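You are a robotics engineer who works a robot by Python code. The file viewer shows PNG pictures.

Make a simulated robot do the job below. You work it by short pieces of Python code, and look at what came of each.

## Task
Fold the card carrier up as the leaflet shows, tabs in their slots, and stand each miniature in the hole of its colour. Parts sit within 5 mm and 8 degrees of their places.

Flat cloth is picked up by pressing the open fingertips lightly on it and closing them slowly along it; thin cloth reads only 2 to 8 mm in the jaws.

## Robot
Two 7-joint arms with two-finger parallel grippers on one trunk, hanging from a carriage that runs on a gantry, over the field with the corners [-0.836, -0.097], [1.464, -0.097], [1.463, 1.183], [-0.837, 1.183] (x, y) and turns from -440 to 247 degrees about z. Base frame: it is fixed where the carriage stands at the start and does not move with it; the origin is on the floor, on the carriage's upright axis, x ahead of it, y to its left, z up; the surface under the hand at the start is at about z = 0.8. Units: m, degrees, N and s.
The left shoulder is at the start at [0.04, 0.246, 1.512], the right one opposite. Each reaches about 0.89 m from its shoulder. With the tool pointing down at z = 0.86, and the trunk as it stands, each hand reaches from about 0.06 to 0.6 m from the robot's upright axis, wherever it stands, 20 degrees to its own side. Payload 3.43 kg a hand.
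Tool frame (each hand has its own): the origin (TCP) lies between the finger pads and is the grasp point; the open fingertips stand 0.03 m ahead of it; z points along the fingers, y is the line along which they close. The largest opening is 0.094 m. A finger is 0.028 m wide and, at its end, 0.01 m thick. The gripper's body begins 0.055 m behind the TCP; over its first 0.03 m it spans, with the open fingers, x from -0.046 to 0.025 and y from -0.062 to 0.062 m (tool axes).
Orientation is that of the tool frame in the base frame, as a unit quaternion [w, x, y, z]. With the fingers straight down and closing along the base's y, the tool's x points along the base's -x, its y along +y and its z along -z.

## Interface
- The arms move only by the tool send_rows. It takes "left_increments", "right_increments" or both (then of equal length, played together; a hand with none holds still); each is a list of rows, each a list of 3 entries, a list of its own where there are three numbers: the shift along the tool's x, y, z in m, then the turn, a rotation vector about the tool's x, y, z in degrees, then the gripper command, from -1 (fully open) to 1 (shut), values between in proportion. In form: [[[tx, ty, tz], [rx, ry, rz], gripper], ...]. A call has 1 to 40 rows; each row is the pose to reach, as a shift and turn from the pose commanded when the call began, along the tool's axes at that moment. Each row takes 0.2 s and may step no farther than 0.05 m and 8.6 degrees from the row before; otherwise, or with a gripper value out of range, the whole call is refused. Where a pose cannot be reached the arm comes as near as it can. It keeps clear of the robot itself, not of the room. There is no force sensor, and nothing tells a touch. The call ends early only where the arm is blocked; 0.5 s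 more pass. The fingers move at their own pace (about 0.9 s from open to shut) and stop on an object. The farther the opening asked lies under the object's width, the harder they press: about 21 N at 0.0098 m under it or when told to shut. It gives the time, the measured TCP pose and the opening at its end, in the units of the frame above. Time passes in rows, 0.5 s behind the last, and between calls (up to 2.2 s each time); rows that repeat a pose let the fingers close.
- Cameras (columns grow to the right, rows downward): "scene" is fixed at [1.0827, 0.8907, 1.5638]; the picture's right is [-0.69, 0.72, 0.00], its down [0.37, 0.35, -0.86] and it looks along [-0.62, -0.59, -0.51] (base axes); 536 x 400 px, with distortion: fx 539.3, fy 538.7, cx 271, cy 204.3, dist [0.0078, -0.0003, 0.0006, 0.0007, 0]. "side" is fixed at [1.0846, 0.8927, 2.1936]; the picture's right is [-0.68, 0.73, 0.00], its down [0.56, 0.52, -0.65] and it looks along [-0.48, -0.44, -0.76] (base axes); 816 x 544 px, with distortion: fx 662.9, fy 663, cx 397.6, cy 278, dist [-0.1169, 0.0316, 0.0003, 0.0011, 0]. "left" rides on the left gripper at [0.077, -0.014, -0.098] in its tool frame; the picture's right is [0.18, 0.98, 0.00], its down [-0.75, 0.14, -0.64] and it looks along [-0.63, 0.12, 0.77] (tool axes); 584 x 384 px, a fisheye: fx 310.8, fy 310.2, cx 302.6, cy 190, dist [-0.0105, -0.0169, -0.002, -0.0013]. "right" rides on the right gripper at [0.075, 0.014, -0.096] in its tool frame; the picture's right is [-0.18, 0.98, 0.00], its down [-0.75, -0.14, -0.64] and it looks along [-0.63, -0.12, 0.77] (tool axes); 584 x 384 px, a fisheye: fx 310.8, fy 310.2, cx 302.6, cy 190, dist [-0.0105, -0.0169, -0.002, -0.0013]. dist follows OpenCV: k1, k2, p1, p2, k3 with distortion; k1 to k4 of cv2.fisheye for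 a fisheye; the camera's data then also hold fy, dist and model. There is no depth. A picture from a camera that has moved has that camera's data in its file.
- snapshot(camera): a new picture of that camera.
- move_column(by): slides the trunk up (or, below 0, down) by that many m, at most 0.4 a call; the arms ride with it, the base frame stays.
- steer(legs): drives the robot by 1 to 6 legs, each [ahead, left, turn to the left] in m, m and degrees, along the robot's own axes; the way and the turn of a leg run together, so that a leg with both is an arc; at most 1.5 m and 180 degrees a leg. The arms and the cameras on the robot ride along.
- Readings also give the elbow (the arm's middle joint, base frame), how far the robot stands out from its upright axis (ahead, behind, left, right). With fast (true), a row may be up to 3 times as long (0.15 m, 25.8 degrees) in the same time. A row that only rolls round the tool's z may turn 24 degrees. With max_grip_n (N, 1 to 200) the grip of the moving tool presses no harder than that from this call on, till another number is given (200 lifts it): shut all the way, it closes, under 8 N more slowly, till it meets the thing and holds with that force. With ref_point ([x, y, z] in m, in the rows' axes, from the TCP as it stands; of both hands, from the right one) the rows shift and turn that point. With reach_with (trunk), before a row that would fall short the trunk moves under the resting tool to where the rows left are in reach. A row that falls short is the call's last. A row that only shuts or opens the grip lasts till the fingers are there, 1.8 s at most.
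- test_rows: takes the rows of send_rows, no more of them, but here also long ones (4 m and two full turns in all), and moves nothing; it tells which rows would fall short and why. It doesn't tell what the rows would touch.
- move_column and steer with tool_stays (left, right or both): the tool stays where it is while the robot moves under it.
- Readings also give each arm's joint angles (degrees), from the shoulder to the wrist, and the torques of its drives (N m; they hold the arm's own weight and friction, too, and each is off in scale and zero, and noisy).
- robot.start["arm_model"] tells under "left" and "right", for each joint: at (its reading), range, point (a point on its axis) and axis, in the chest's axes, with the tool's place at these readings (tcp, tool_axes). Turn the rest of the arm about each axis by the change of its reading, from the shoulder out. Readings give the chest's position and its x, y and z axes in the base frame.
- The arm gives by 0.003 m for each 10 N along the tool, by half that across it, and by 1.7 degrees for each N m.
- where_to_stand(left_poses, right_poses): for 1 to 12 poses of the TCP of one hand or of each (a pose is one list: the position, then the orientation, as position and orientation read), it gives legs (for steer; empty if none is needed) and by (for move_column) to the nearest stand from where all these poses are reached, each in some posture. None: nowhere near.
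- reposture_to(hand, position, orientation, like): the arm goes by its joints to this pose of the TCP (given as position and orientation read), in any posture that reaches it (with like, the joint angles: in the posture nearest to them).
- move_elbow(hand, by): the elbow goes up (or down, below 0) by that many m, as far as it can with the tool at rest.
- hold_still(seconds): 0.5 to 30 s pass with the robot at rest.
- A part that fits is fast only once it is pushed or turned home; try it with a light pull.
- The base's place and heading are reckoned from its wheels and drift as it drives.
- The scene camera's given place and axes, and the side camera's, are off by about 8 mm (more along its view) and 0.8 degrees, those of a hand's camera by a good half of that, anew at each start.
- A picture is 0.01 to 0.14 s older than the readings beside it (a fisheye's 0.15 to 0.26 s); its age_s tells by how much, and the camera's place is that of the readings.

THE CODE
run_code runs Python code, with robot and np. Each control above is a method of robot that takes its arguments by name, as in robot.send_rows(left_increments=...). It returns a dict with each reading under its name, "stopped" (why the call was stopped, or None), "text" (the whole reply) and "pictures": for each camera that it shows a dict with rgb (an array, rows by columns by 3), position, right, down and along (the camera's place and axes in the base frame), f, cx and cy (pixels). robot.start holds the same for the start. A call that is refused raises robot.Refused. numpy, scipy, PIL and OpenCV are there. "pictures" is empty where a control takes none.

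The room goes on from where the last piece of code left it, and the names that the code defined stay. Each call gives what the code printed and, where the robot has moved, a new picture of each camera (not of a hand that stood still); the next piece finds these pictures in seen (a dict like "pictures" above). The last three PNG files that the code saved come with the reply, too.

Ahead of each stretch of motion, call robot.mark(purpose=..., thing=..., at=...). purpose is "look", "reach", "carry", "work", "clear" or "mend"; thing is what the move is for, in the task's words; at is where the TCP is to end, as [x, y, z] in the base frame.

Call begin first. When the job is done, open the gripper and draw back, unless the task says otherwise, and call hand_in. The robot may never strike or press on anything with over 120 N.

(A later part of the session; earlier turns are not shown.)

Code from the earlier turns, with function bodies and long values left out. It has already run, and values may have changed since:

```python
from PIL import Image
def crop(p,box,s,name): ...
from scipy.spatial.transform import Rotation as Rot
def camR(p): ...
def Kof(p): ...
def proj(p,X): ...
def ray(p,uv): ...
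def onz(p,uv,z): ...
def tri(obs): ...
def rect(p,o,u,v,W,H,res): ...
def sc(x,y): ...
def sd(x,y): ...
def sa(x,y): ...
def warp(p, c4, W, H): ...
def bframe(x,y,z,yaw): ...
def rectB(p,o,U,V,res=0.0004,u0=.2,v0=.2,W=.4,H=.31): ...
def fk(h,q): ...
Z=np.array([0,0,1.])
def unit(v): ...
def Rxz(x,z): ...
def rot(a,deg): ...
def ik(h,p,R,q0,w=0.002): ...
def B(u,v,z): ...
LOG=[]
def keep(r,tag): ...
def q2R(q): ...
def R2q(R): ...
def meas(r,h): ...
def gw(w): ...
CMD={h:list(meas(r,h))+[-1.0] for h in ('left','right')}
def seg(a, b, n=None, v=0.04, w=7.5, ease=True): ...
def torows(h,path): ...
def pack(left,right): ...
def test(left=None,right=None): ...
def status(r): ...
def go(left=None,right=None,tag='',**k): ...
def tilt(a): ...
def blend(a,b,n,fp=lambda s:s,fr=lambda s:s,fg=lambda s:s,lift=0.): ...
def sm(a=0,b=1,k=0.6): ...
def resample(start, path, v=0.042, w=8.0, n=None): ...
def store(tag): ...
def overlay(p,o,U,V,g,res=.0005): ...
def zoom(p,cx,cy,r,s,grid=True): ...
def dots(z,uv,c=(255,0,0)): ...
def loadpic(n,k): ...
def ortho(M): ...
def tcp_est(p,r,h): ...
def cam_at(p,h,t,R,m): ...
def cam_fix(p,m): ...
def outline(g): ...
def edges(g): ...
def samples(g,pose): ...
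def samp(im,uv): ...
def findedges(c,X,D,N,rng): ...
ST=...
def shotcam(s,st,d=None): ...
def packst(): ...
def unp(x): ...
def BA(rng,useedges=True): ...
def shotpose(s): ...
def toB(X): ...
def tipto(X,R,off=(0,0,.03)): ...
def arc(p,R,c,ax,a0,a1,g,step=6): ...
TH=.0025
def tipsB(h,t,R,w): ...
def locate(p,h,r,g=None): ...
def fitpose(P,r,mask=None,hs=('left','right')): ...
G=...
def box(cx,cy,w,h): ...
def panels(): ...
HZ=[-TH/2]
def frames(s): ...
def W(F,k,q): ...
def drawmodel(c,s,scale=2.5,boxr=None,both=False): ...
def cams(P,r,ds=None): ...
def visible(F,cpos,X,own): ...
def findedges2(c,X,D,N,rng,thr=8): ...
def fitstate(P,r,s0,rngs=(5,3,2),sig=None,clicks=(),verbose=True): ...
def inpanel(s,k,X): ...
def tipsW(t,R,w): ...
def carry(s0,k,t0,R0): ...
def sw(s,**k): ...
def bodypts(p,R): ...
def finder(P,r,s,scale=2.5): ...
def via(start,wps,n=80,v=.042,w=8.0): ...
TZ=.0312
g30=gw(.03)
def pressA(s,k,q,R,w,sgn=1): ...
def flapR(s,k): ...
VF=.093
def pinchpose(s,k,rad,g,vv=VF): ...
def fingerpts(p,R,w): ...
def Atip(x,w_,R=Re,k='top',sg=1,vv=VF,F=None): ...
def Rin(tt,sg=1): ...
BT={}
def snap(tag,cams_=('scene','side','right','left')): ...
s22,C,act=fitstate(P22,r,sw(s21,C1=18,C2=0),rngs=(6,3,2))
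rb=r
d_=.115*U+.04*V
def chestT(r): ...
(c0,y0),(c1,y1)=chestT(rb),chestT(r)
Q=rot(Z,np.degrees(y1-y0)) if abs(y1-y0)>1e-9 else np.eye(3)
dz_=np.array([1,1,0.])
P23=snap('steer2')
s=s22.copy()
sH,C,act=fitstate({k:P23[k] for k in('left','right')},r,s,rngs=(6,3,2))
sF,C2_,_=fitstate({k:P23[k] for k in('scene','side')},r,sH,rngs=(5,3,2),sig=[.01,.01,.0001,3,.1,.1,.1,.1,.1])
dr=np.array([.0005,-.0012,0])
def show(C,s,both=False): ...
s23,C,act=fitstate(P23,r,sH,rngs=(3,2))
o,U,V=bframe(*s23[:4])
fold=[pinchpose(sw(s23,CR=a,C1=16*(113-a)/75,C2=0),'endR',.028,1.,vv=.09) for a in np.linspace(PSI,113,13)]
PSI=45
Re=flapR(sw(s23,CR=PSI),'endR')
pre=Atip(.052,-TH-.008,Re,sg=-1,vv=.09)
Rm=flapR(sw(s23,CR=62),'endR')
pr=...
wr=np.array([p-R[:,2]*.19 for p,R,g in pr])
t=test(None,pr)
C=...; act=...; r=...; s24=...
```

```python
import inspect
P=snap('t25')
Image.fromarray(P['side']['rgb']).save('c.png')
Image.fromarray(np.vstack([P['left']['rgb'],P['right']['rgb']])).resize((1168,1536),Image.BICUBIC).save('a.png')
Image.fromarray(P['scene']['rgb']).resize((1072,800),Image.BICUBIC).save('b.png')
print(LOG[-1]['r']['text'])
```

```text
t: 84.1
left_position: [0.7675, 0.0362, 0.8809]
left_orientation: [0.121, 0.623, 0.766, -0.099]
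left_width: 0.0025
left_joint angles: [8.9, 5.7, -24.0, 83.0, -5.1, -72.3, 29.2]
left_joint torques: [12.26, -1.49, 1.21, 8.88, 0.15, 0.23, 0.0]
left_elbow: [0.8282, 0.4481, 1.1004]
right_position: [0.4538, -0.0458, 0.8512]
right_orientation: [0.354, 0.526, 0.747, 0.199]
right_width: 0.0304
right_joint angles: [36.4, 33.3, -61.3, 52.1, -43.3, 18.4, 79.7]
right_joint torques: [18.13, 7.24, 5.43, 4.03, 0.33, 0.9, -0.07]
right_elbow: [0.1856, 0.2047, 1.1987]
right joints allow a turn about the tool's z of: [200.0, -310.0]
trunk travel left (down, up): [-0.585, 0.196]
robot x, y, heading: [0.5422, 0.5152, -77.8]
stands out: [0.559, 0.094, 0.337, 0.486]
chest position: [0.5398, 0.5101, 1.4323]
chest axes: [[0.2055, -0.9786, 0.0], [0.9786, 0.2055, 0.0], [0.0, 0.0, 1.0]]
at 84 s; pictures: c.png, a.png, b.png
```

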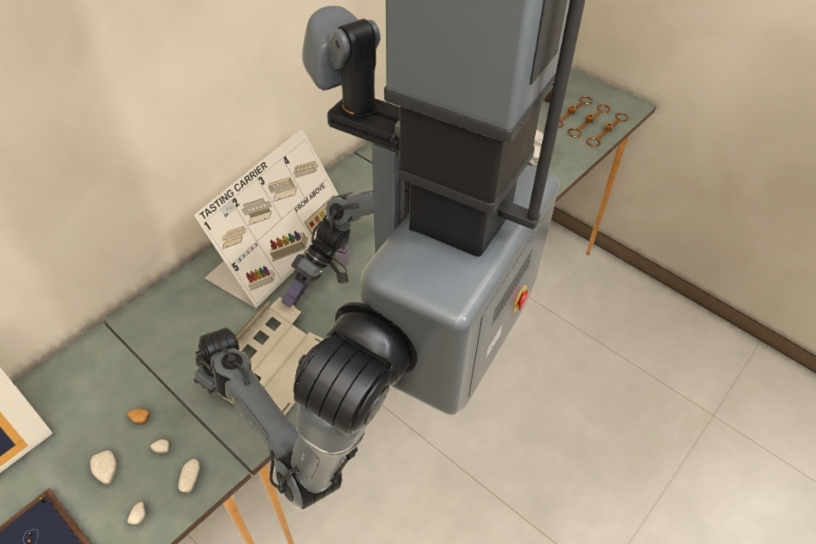

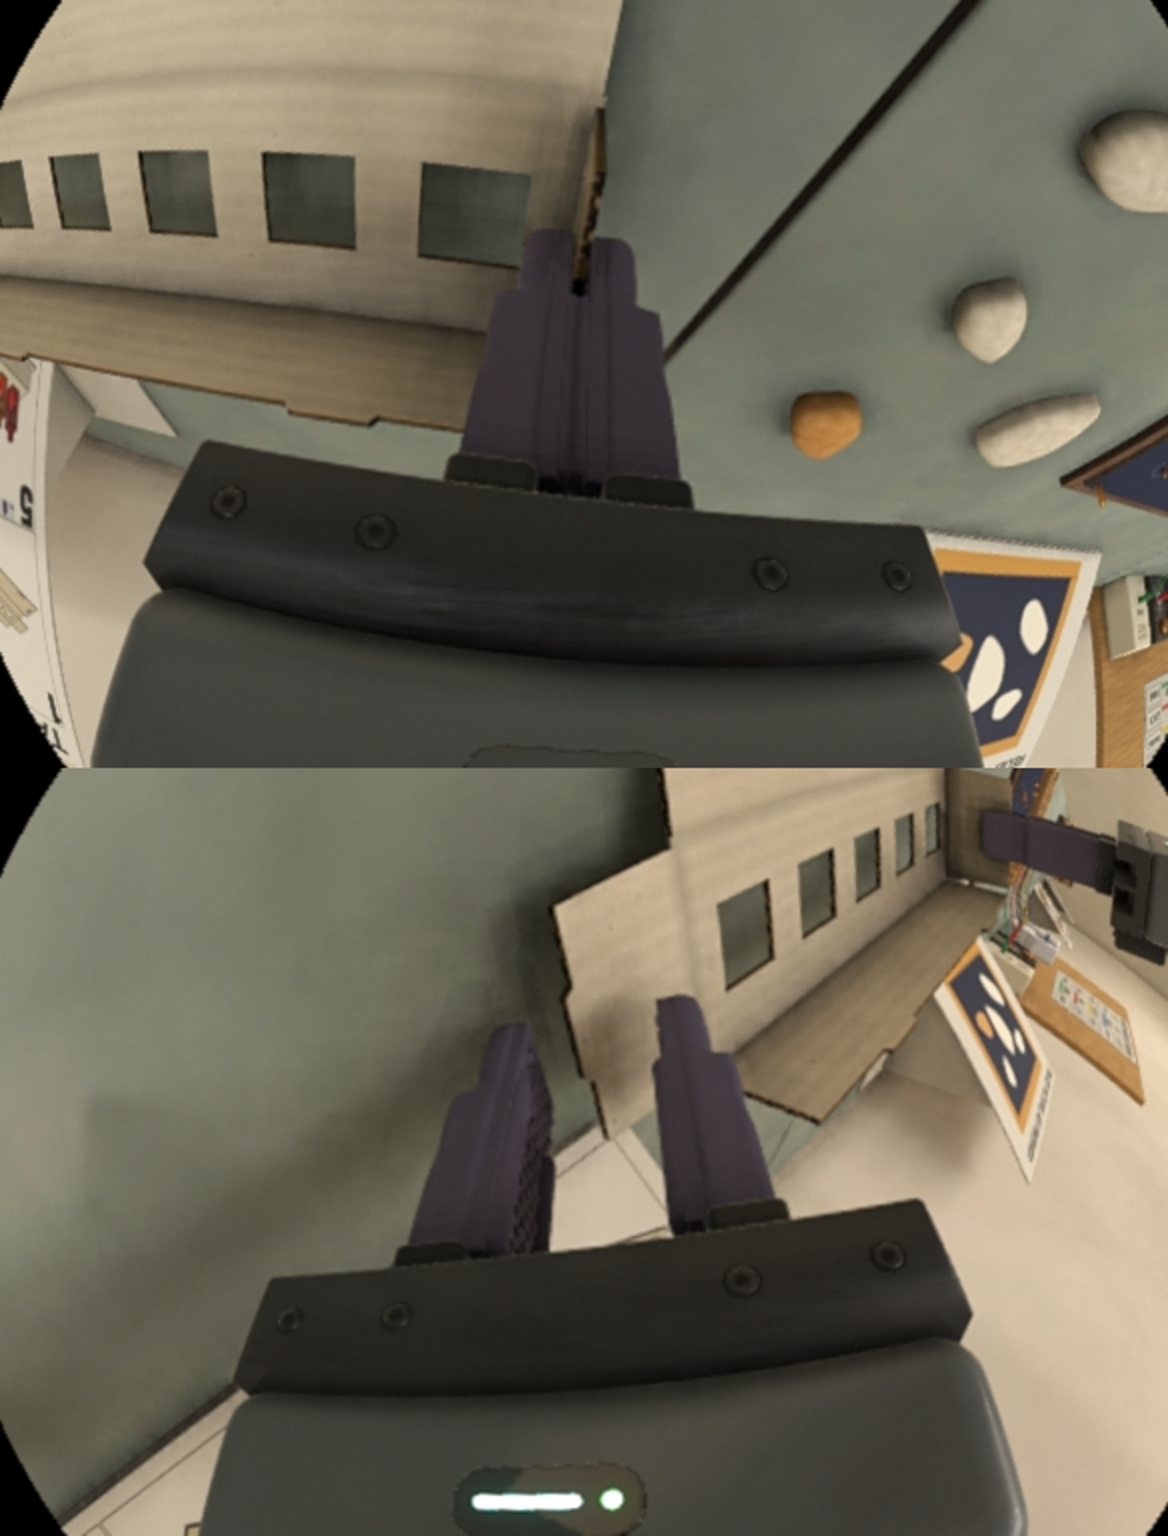

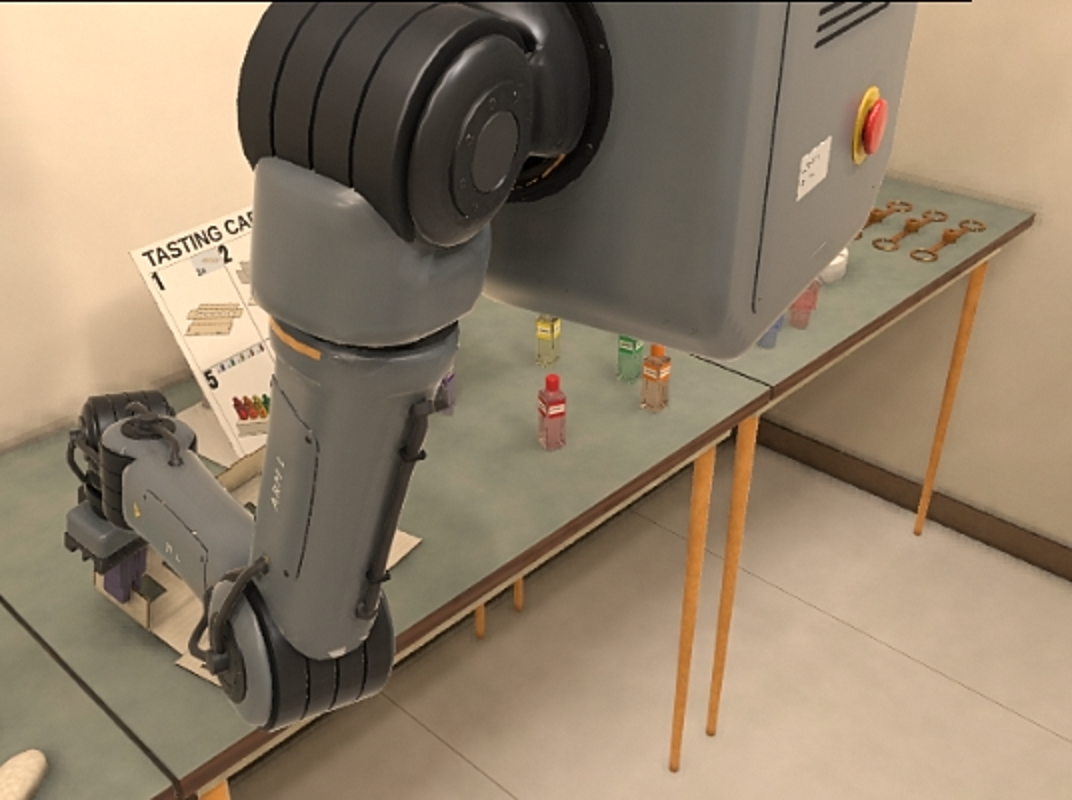

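```python
Mb=np.array([U,V,Z])
for i,l in enumerate(LOG):
    if i<len(LOG)-16: continue
    print(i,l.get('tag'),l['r'].get('t'))
    if 'cmd' in l:
        for h,c in l['cmd'].items():
            print('   ',h,np.round(toB(c[0])*1000,1),'z',np.round(Mb@c[1][:,2],2),'x',np.round(Mb@c[1][:,0],2),round(c[2],2), 'meas',np.round(toB(l['r'][h+'_position'])*1000,1),l['r'][h+'_width'])
print(VF,g30,HZ)
```

```text
11 rel1 35.4
    left [  46.8 -103.3   95.8] z [-0.01  1.   -0.04] x [1.   0.01 0.  ] -1.0 meas [  46.8 -103.6   95.7] 0.0943
    right [-143.8 -104.2   28.6] z [-0.01  0.67 -0.74] x [ 0.01 -0.74 -0.67] -0.28 meas [-144.7 -105.    32.5] 0.06
12 pinch3 40.8
    left [-62.7 -20.7 178.8] z [ 0.  0. -1.] x [1. 0. 0.] 1.0 meas [-62.  -19.3 178.6] 0.0024
    right [-143.8 -104.2   28.6] z [-0.01  0.67 -0.74] x [ 0.01 -0.74 -0.67] -0.28 meas [-144.8 -104.9   32.5] 0.06
13 fold3 44.4
    left [-62.7  56.1  78.4] z [-0.    0.39 -0.92] x [ 1.  0. -0.] 1.0 meas [-62.5  57.3  79.8] 0.0024
    right [-143.8 -104.2   28.6] z [-0.01  0.67 -0.74] x [ 0.01 -0.74 -0.67] -0.28 meas [-144.8 -104.9   32.5] 0.06
14 press3 47.3
    left [-62.   44.5  43.6] z [ 0.  0. -1.] x [1. 0. 0.] 0.36 meas [-62.8  44.3  45.5] 0.0307
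    right [-143.8 -104.2   28.6] z [-0.01  0.67 -0.74] x [ 0.01 -0.74 -0.67] -0.28 meas [-144.7 -105.    32.5] 0.06
15 rel3 50.0
    left [ 17.   27.3 194.9] z [ 0.  0. -1.] x [1. 0. 0.] 0.36 meas [ 15.1  27.7 195.3] 0.0306
    right [-143.8 -104.2   28.6] z [-0.01  0.67 -0.74] x [ 0.01 -0.74 -0.67] -0.28 meas [-144.2 -104.5   32.1] 0.06
16 press3b 53.0
    left [-53.   34.8  36.6] z [ 0.  0. -1.] x [1. 0. 0.] 0.36 meas [-52.7  34.1  38.6] 0.0306
    right [-143.8 -104.2   28.6] z [-0.01  0.67 -0.74] x [ 0.01 -0.74 -0.67] -0.28 meas [-144.3 -104.4   32.1] 0.06
17 rel3b 55.8
    left [ 27.   52.2 154.7] z [ 0.  0. -1.] x [1. 0. 0.] 0.36 meas [ 25.2  52.4 154.7] 0.0306
    right [-143.8 -104.2   28.6] z [-0.01  0.67 -0.74] x [ 0.01 -0.74 -0.67] -0.28 meas [-144.3 -104.4   32.1] 0.06
18 press3c 58.2
    left [-53.   35.   32.5] z [ 0.   -0.05 -1.  ] x [1. 0. 0.] 0.36 meas [-52.7  34.   35.4] 0.0298
    right [-143.8 -104.2   28.6] z [-0.01  0.67 -0.74] x [ 0.01 -0.74 -0.67] -0.28 meas [-144.2 -104.3   32.1] 0.06
19 rel3c 62.1
    left [ 37.   47.2 139.7] z [ 0.  0. -1.] x [ 0.5  -0.87  0.  ] -0.28 meas [ 38.3  45.8 140.6] 0.0605
    right [-143.8 -104.2   28.6] z [-0.01  0.67 -0.74] x [ 0.01 -0.74 -0.67] -0.28 meas [-144.2 -104.3   32.1] 0.06
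20 preL 66.1
    left [95.  43.7 40.6] z [-0.85  0.1  -0.52] x [-0.   -0.98 -0.18] 0.36 meas [95.3 42.2 40. ] 0.0305
    right [-143.8 -104.2   28.6] z [-0.01  0.67 -0.74] x [ 0.01 -0.74 -0.67] -0.28 meas [-144.2 -104.2   32.1] 0.0601
21 pinchL 68.4
    left [66.3 43.6 45.7] z [-0.85  0.09 -0.52] x [ 0.   -0.98 -0.18] 1.0 meas [65.7 43.9 43.3] 0.0024
    right [-143.8 -104.2   28.6] z [-0.01  0.67 -0.74] x [ 0.01 -0.74 -0.67] -0.28 meas [-144.1 -104.1   32.2] 0.0601
22 pressL 73.6
    left [-28.4  47.6  35. ] z [-0.05  0.   -1.  ] x [-0. -1. -0.] 0.36 meas [-29.1  47.9  36.3] 0.0307
    right [-143.8 -104.2   28.6] z [-0.01  0.67 -0.74] x [ 0.01 -0.74 -0.67] -0.28 meas [-144.8 -104.3   32.9] 0.0597
23 relL 75.8
    left [11.9 37.8 81.7] z [ 0.  0. -1.] x [-0. -1.  0.] 0.36 meas [11.  37.1 80.3] 0.0301
    right [-143.8 -104.2   28.6] z [-0.01  0.67 -0.74] x [ 0.01 -0.74 -0.67] -0.28 meas [-144.8 -104.3   32.9] 0.0597
24 lift 79.6
    left [16.4 21.2 80.2] z [-0.    0.31 -0.95] x [ 0.   -0.95 -0.31] 1.0 meas [17.8 21.9 80.4] 0.0025
    right [-163.8 -104.3   68.6] z [-0.01  0.67 -0.74] x [ 0.01 -0.74 -0.67] 0.36 meas [-164.3 -104.7   69.7] 0.0397
25 steer2 81.4
26 preR 84.1
    left [130.3  62.7  80.2] z [-0.    0.31 -0.95] x [ 0.   -0.95 -0.31] 1.0 meas [131.5  63.4  78.6] 0.0025
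    right [-192.9   78.7   47.2] z [ 0.71  0.22 -0.67] x [ 0.   -0.95 -0.32] 0.36 meas [-192.4   78.9   48.9] 0.0304
0.093 0.36170212765957455 [-0.00125]
at 84 s; pictures: none, as the robot has not moved
```

```python
Ft=frames(s24)
Re=CMD['right'][1]
offR=np.array([.0008,-.0003,.0015])
a1=Atip(.040,-TH-.008,Re,sg=-1,vv=.09)
pp=pinchpose(sw(s24,CR=45),'endR',.028,g30,vv=.09)
mid=Atip(.034,-.001,pp[1],sg=-1,vv=.09)
rowsR=[a1,mid,pp,(pp[0],pp[1],1.)]
for p,R,g in [tuple(CMD['right'])]+rowsR:
    tA=p+R@np.array([0,-.015,TZ]);tB=p+R@np.array([0,.015,TZ])
    print(np.round(inpanel(s24,'top',tA)*1000,1),np.round(inpanel(s24,'top',tB)*1000,1),'min z fingers',round(fingerpts(p,R,.03)[:,2].min()-.7997,4),'body',round(bodypts(p,R)[:,2].min()-.7997,4))
test(right=rowsR)
```

```text
[-182.3   89.9  -10.5] [-161.    89.9   10.7] min z fingers 0.0076 body 0.0371
[-169.5   90.   -10.5] [-148.2   90.    10.7] min z fingers 0.0076 body 0.0372
[-163.5   90.    -1. ] [-142.2   90.    20.2] min z fingers 0.0167 body 0.0462
[-159.9   90.     7.9] [-138.6   90.    29.2] min z fingers 0.0252 body 0.0547
[-159.9   90.     7.9] [-138.6   90.    29.2] min z fingers 0.0252 body 0.0547
every row is in reach
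at 84 s; pictures: scene, side
```

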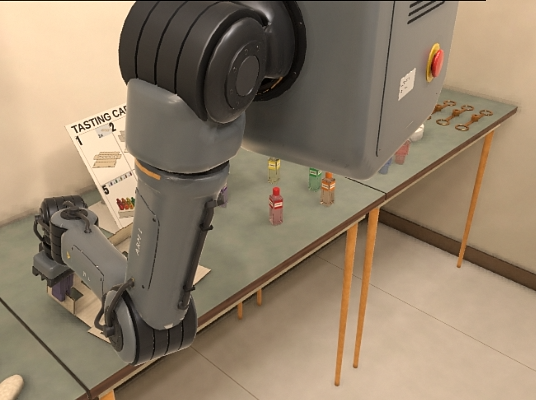

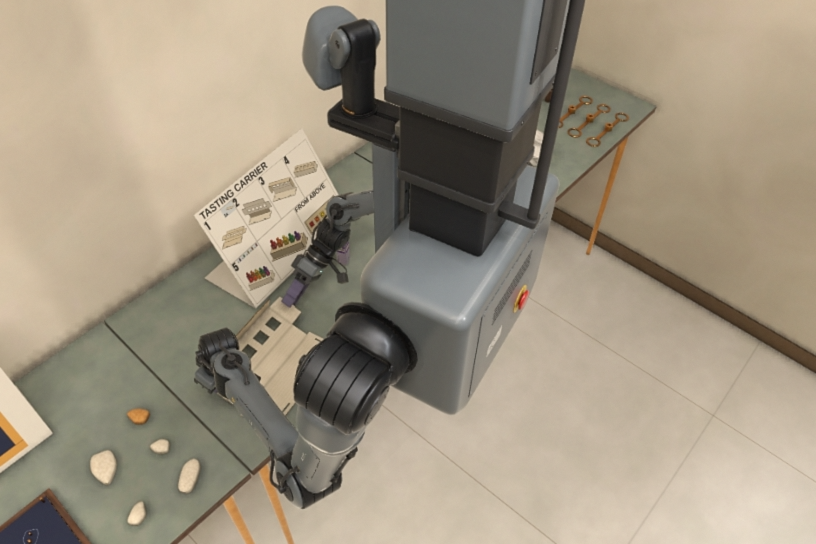

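```python
def cen(x,w_,g,R=pp[1]): return (W(Ft,'top',[-(G['L']/2+x),.09,w_])[0]-R[:,2]*TZ-offR*.6,R,g)
rowsR=[cen(.037,-.001,gw(.017)),cen(.032,-.002,gw(.017)),cen(.031,.0035,gw(.010)),cen(.0268,.0114,gw(.006)),cen(.0198,.0186,gw(.006)),cen(.0198,.0186,1.)]
robot.mark(purpose='reach',thing='right end flap of the card carrier',at=rowsR[-1][0].tolist())
r=go(right=rowsR,tag='pinchR')
P=snap('t26')
s26,C,act=fitstate(P,r,sw(s24,CR=45),rngs=(8,5,3,2))
show(C,s26)
for h in act: print(h,np.round(inpanel(s26,'endL' if h=='left' else 'endR',act[h][0]+act[h][1][:,2]*TZ)*1000,1))
```

```text
left p [0.767  0.0361 0.8809] err mm [ 0.8 -0.5 -1.6] rot [-0.2  0.1 -0.4] w 0.0025 q [8.8, 5.6, -23.8, 83.0, -5.3, -72.1, 29.2] tq [11.69, -1.55, 2.23, 9.03, 0.27, 0.1, -0.07]
right p [ 0.4728 -0.0339  0.8665] err mm [-0.7  1.4  0.4] rot [-0.2 -0.3 -0. ] w 0.0023 q [34.2, 34.8, -58.9, 60.0, -43.2, 13.7, 82.8] tq [17.52, 7.18, 6.12, 3.82, 0.31, 0.5, -0.1]
t 86.3 stopped None chest [0.5398, 0.5101, 1.4323]
["right joints allow a turn about the tool's z of: [170.0, -310.0]"]
state [ 0.6258  0.0712  0.8025 11.9563 16.4452  2.0639 89.6688 88.9191 44.2974]
sd    [0.0002 0.0002 0.0003 0.0791 0.5724 0.7129 0.2051 0.9612 0.2678]
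{'left:wall': (6, 0.17), 'left:top': (115, 0.14), 'left:front': (41, 0.15), 'right:wall': (6, 0.14), 'right:top': (134, 0.15), 'right:front': (48, 0.34), 'right:endR': (16, 0.17), 'scene:base': (52, 0.34), 'scene:wall': (11, 0.22), 'scene:top': (32, 0.18), 'scene:front': (17, 0.53), 'scene:endL': (19, 0.14), 'scene:endR': (1, 0.46), 'side:base': (47, 0.25), 'side:wall': (15, 0.31), 'side:top': (77, 0.09), 'side:front': (40, 0.18), 'side:endR': (28, 0.15)}
left [156.4  85.4  -0.6]
right [-156.6   88.9   -1.1]
at 86 s; pictures: scene, right, side, a.png, b.png
```

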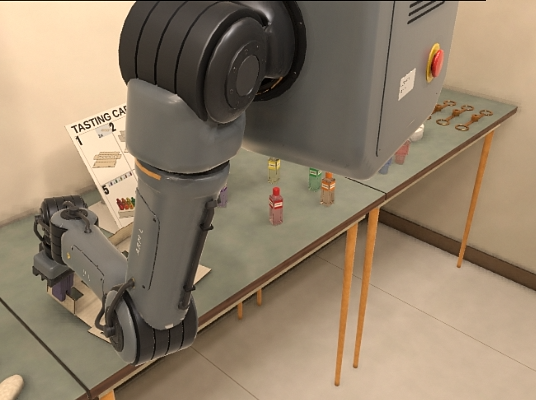

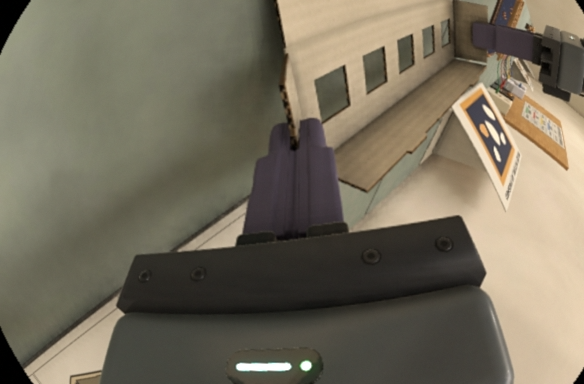

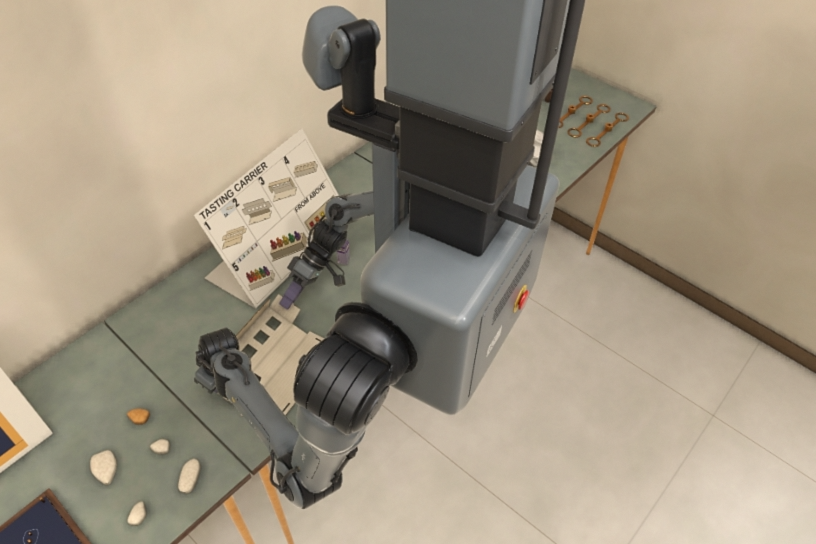

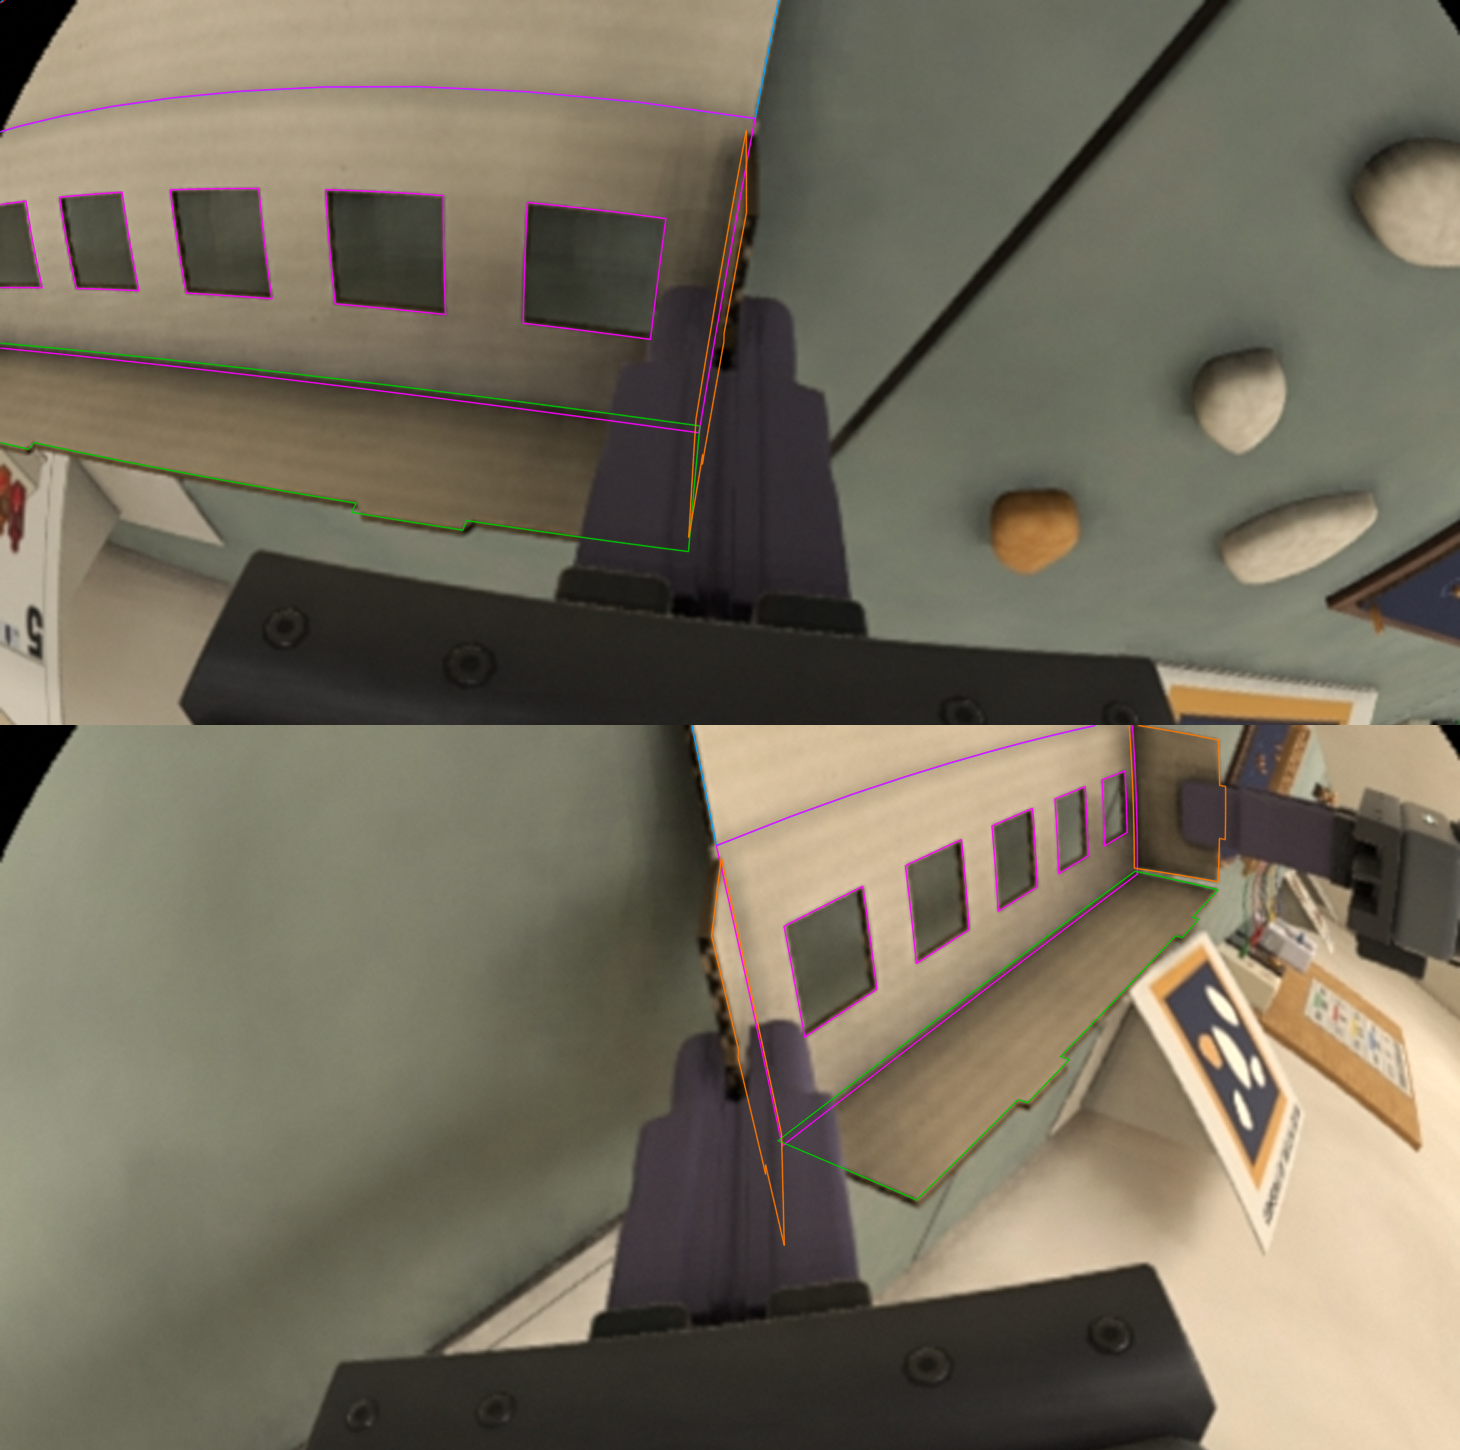

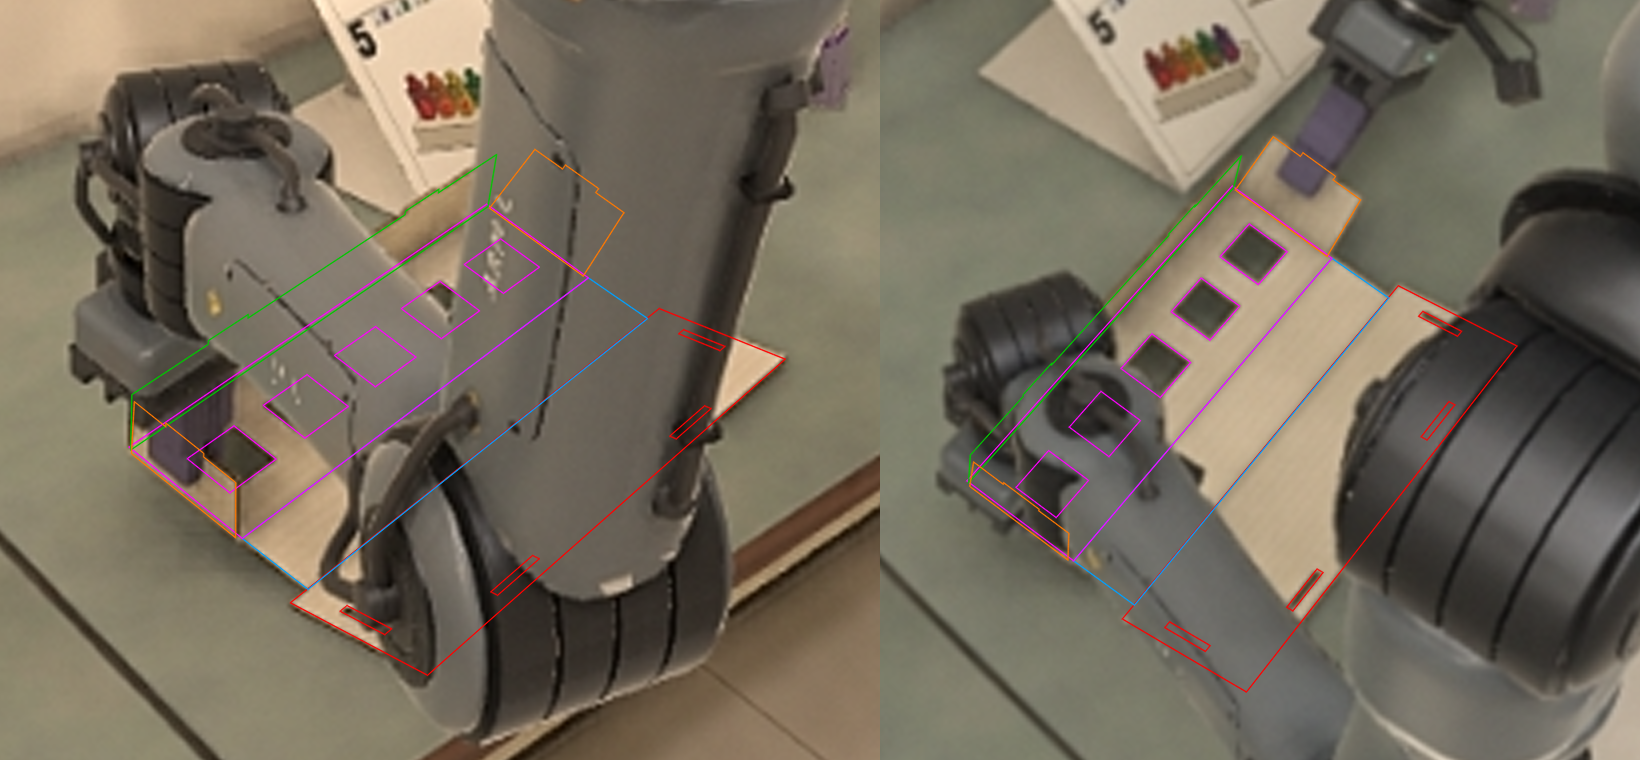

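```python
o,U,V=bframe(*s26[:4])
fL=carry(s26,'endL',*act['left']);fR=carry(s26,'endR',*act['right'])
sf=sw(s26,C1=0.2,C2=0.,CL=89.)
N=11;rowsL=[];rowsR=[]
dL=CMD['left'][0]-fL(s26)[0];dR=CMD['right'][0]-fR(s26)[0]
QL=CMD['left'][1]@fL(s26)[1].T;QR=CMD['right'][1]@fR(s26)[1].T
print(np.round(dL*1000,1),np.round(dR*1000,1),np.degrees(Rot.from_matrix(QL).as_rotvec()),np.degrees(Rot.from_matrix(QR).as_rotvec()))
st=np.ones(N);st[0]=st[-1]=.5;ts=np.cumsum(st)/st.sum()
for t in ts:
    s=s26+(sw(sf,CR=114)-s26)*t
    p,R,g=fL(s);rowsL.append((p+dL*(1-t)-Z*.0005*t,Rot.from_rotvec(Rot.from_matrix(QL).as_rotvec()*(1-t)).as_matrix()@R,1.))
    p,R,g=fR(s);rowsR.append((p+dR*(1-t),Rot.from_rotvec(Rot.from_matrix(QR).as_rotvec()*(1-t)).as_matrix()@R,1.))
rowsR.append((rowsR[-1][0],rowsR[-1][1],g30))
qR=[-(G['L']/2+.032),.090,-TH]
prs=[pressA(sw(sf,CR=a),'endR',qR,Rin(tt,sg=-1),.03,sgn=-1) for a,tt in[(104,20),(119,15),(133,9),(146,4),(158,0),(167,-2),(172,-3),(173.5,-3)]]
deep=(prs[-1][0]-Z*.0022,prs[-1][1],g30)
rowsR+=prs+[deep,deep]
for p,R,g in rowsR:
    w_=.03 if g<1 else .0025
    print(np.round(toB(p+R@np.array([0,-w_/2,TZ]))*1000,1),np.round(toB(p+R@np.array([0,w_/2,TZ]))*1000,1),np.round(np.array([U,V,Z])@R[:,2],2))
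print(np.round(toB(rowsL[-1][0])*1000,1),np.round(np.array([U,V,Z])@rowsL[-1][1],3))
test(left=rowsL,right=rowsR)
```

```text
[0.8 0.5 0.4] [ 0.1 -0.9 -0.7] [0.2112 0.0227 0.2704] [0.1638 0.4931 0.0692]
[-148.7   80.1   41.8] [-146.8   79.6   43.4] [ 0.66  0.22 -0.71]
[-146.2   80.7   41.6] [-144.1   80.3   43. ] [ 0.57  0.22 -0.79]
[-143.4   81.5   41.1] [-141.2   81.2   42.2] [ 0.46  0.21 -0.86]
[-140.5   82.4   40.2] [-138.1   82.2   41.1] [ 0.35  0.2  -0.91]
[-137.4   83.4   38.9] [-134.9   83.3   39.5] [ 0.24  0.17 -0.96]
[-134.1   84.5   37.2] [-131.6   84.4   37.5] [ 0.12  0.15 -0.98]
[-130.8   85.5   35.1] [-128.3   85.5   35.1] [-0.    0.12 -0.99]
[-127.5   86.6   32.6] [-125.    86.6   32.3] [-0.12  0.09 -0.99]
[-124.2   87.6   29.6] [-121.7   87.6   29. ] [-0.24  0.05 -0.97]
[-120.9   88.5   26.1] [-118.6   88.5   25.3] [-0.36  0.02 -0.93]
[-119.4   88.9   24.3] [-117.1   88.9   23.2] [-0.41  0.01 -0.91]
[-131.9   88.8   29.9] [-104.6   88.9   17.6] [-0.41  0.01 -0.91]
[-122.9   89.9   30.4] [-94.7  89.9  20.2] [-0.34 -0.   -0.94]
[-115.    89.9   27.7] [-86.1  89.9  19.9] [-0.26  0.   -0.97]
[-108.5   89.9   23.3] [-78.9  89.9  18.6] [-0.16  0.   -0.99]
[-103.6   89.9   18. ] [-73.7  89.9  15.9] [-0.07 -0.   -1.  ]
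[-100.2   90.    12.2] [-70.2  90.   12.2] [ 0.  0. -1.]
[-98.6  90.    7.5] [-68.6  90.    8.5] [ 0.03 -0.   -1.  ]
[-97.9  90.    4.8] [-68.   90.    6.3] [ 0.05  0.   -1.  ]
[-97.8  90.    3.9] [-67.8  90.    5.5] [ 0.05  0.   -1.  ]
[-97.8  90.    1.7] [-67.8  90.    3.3] [ 0.05  0.   -1.  ]
[-97.8  90.    1.7] [-67.8  90.    3.3] [ 0.05  0.   -1.  ]
[129.3  85.4  56.7] [[ 0.008  1.    -0.001]
 [-1.     0.008 -0.002]
 [ 0.002 -0.001 -1.   ]]
every row is in reach
at 86 s; pictures: scene, side
```

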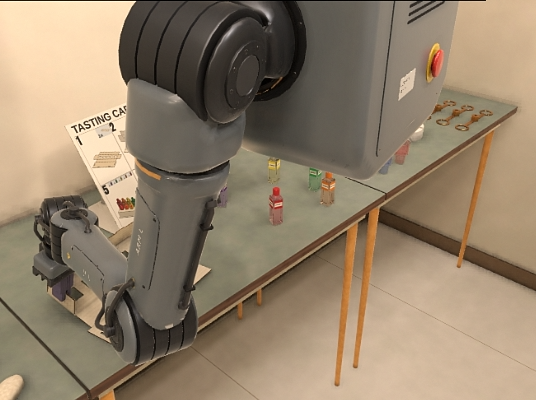

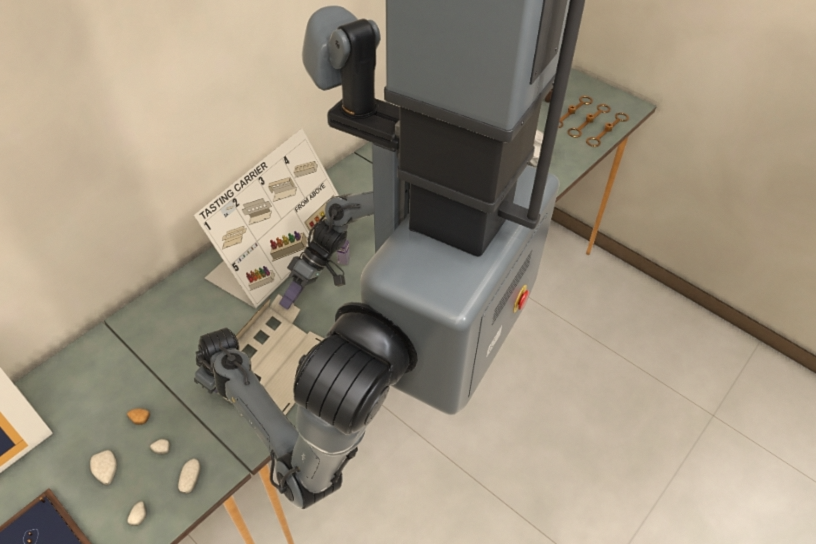

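```python
deep=(prs[-1][0]-Z*.0013,prs[-1][1],g30)
rowsR=rowsR[:-2]+[deep,deep]
robot.mark(purpose='work',thing='right end flap of the card carrier',at=deep[0].tolist())
r=go(left=rowsL,right=rowsR,tag='pressR')
P=snap('t27')
s27,C,act=fitstate(P,r,sw(sf,CR=171),rngs=(8,5,3,2))
show(C,s27)
p,R=act['right'];print('A tip',np.round(toB(p+R@np.array([0,-.015,TZ]))*1000,1))
p,R=meas(r,'right');print('A tip meas',np.round(toB(p+R@np.array([0,-.015,TZ]))*1000,1))
p,R=act['left'];print('left',np.round(inpanel(s27,'endL',p+R[:,2]*TZ)*1000,1))
```

```text
left p [0.7689 0.014  0.8595] err mm [-1.  -0.4  0.2] rot [ 0.   0.2 -0. ] w 0.0025 q [21.7, -3.9, -12.4, 60.3, -11.3, -82.3, 23.7] tq [15.77, -3.25, 0.63, 8.83, -0.12, -0.06, -0.11]
right p [ 0.561  -0.0345  0.8395] err mm [-0.8 -0.1  2.4] rot [-0.2 -0.  -0.1] w 0.0294 q [49.2, 3.8, -62.6, 32.2, -60.1, -34.7, 97.7] tq [22.07, -1.15, 2.93, 3.84, 0.01, -0.03, -0.17]
t 91.3 stopped None chest [0.5397, 0.51, 1.4319]
["left joints allow a turn about the tool's z of: [330.0, -100.0]", "right joints allow a turn about the tool's z of: [180.0, -330.0]"]
state [  0.6243   0.071    0.8024  11.7504  -0.9051   0.6954  89.4979  88.8173 169.293 ]
sd    [0.0002 0.0003 0.0003 0.084  0.6044 0.8153 0.1659 0.8559 0.4911]
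{'left:wall': (6, 0.19), 'left:top': (107, 0.05), 'left:front': (42, 0.07), 'left:endR': (2, 0.48), 'right:wall': (10, 0.08), 'right:top': (100, 0.08), 'right:front': (33, 0.05), 'right:endR': (21, 0.1), 'scene:base': (31, 0.85), 'scene:wall': (11, 0.07), 'scene:top': (41, 0.09), 'scene:front': (16, 0.39), 'scene:endL': (15, 0.21), 'side:base': (24, 0.64), 'side:wall': (22, 0.14), 'side:top': (66, 0.14), 'side:front': (24, 0.11), 'side:endL': (10, 0.29), 'side:endR': (17, 0.19)}
A tip [-97.5  91.    5.7]
A tip meas [-98.6  90.    5. ]
left [157.7  84.6  -0.8]
at 91 s; pictures: scene, right, left, side, a.png, b.png
```

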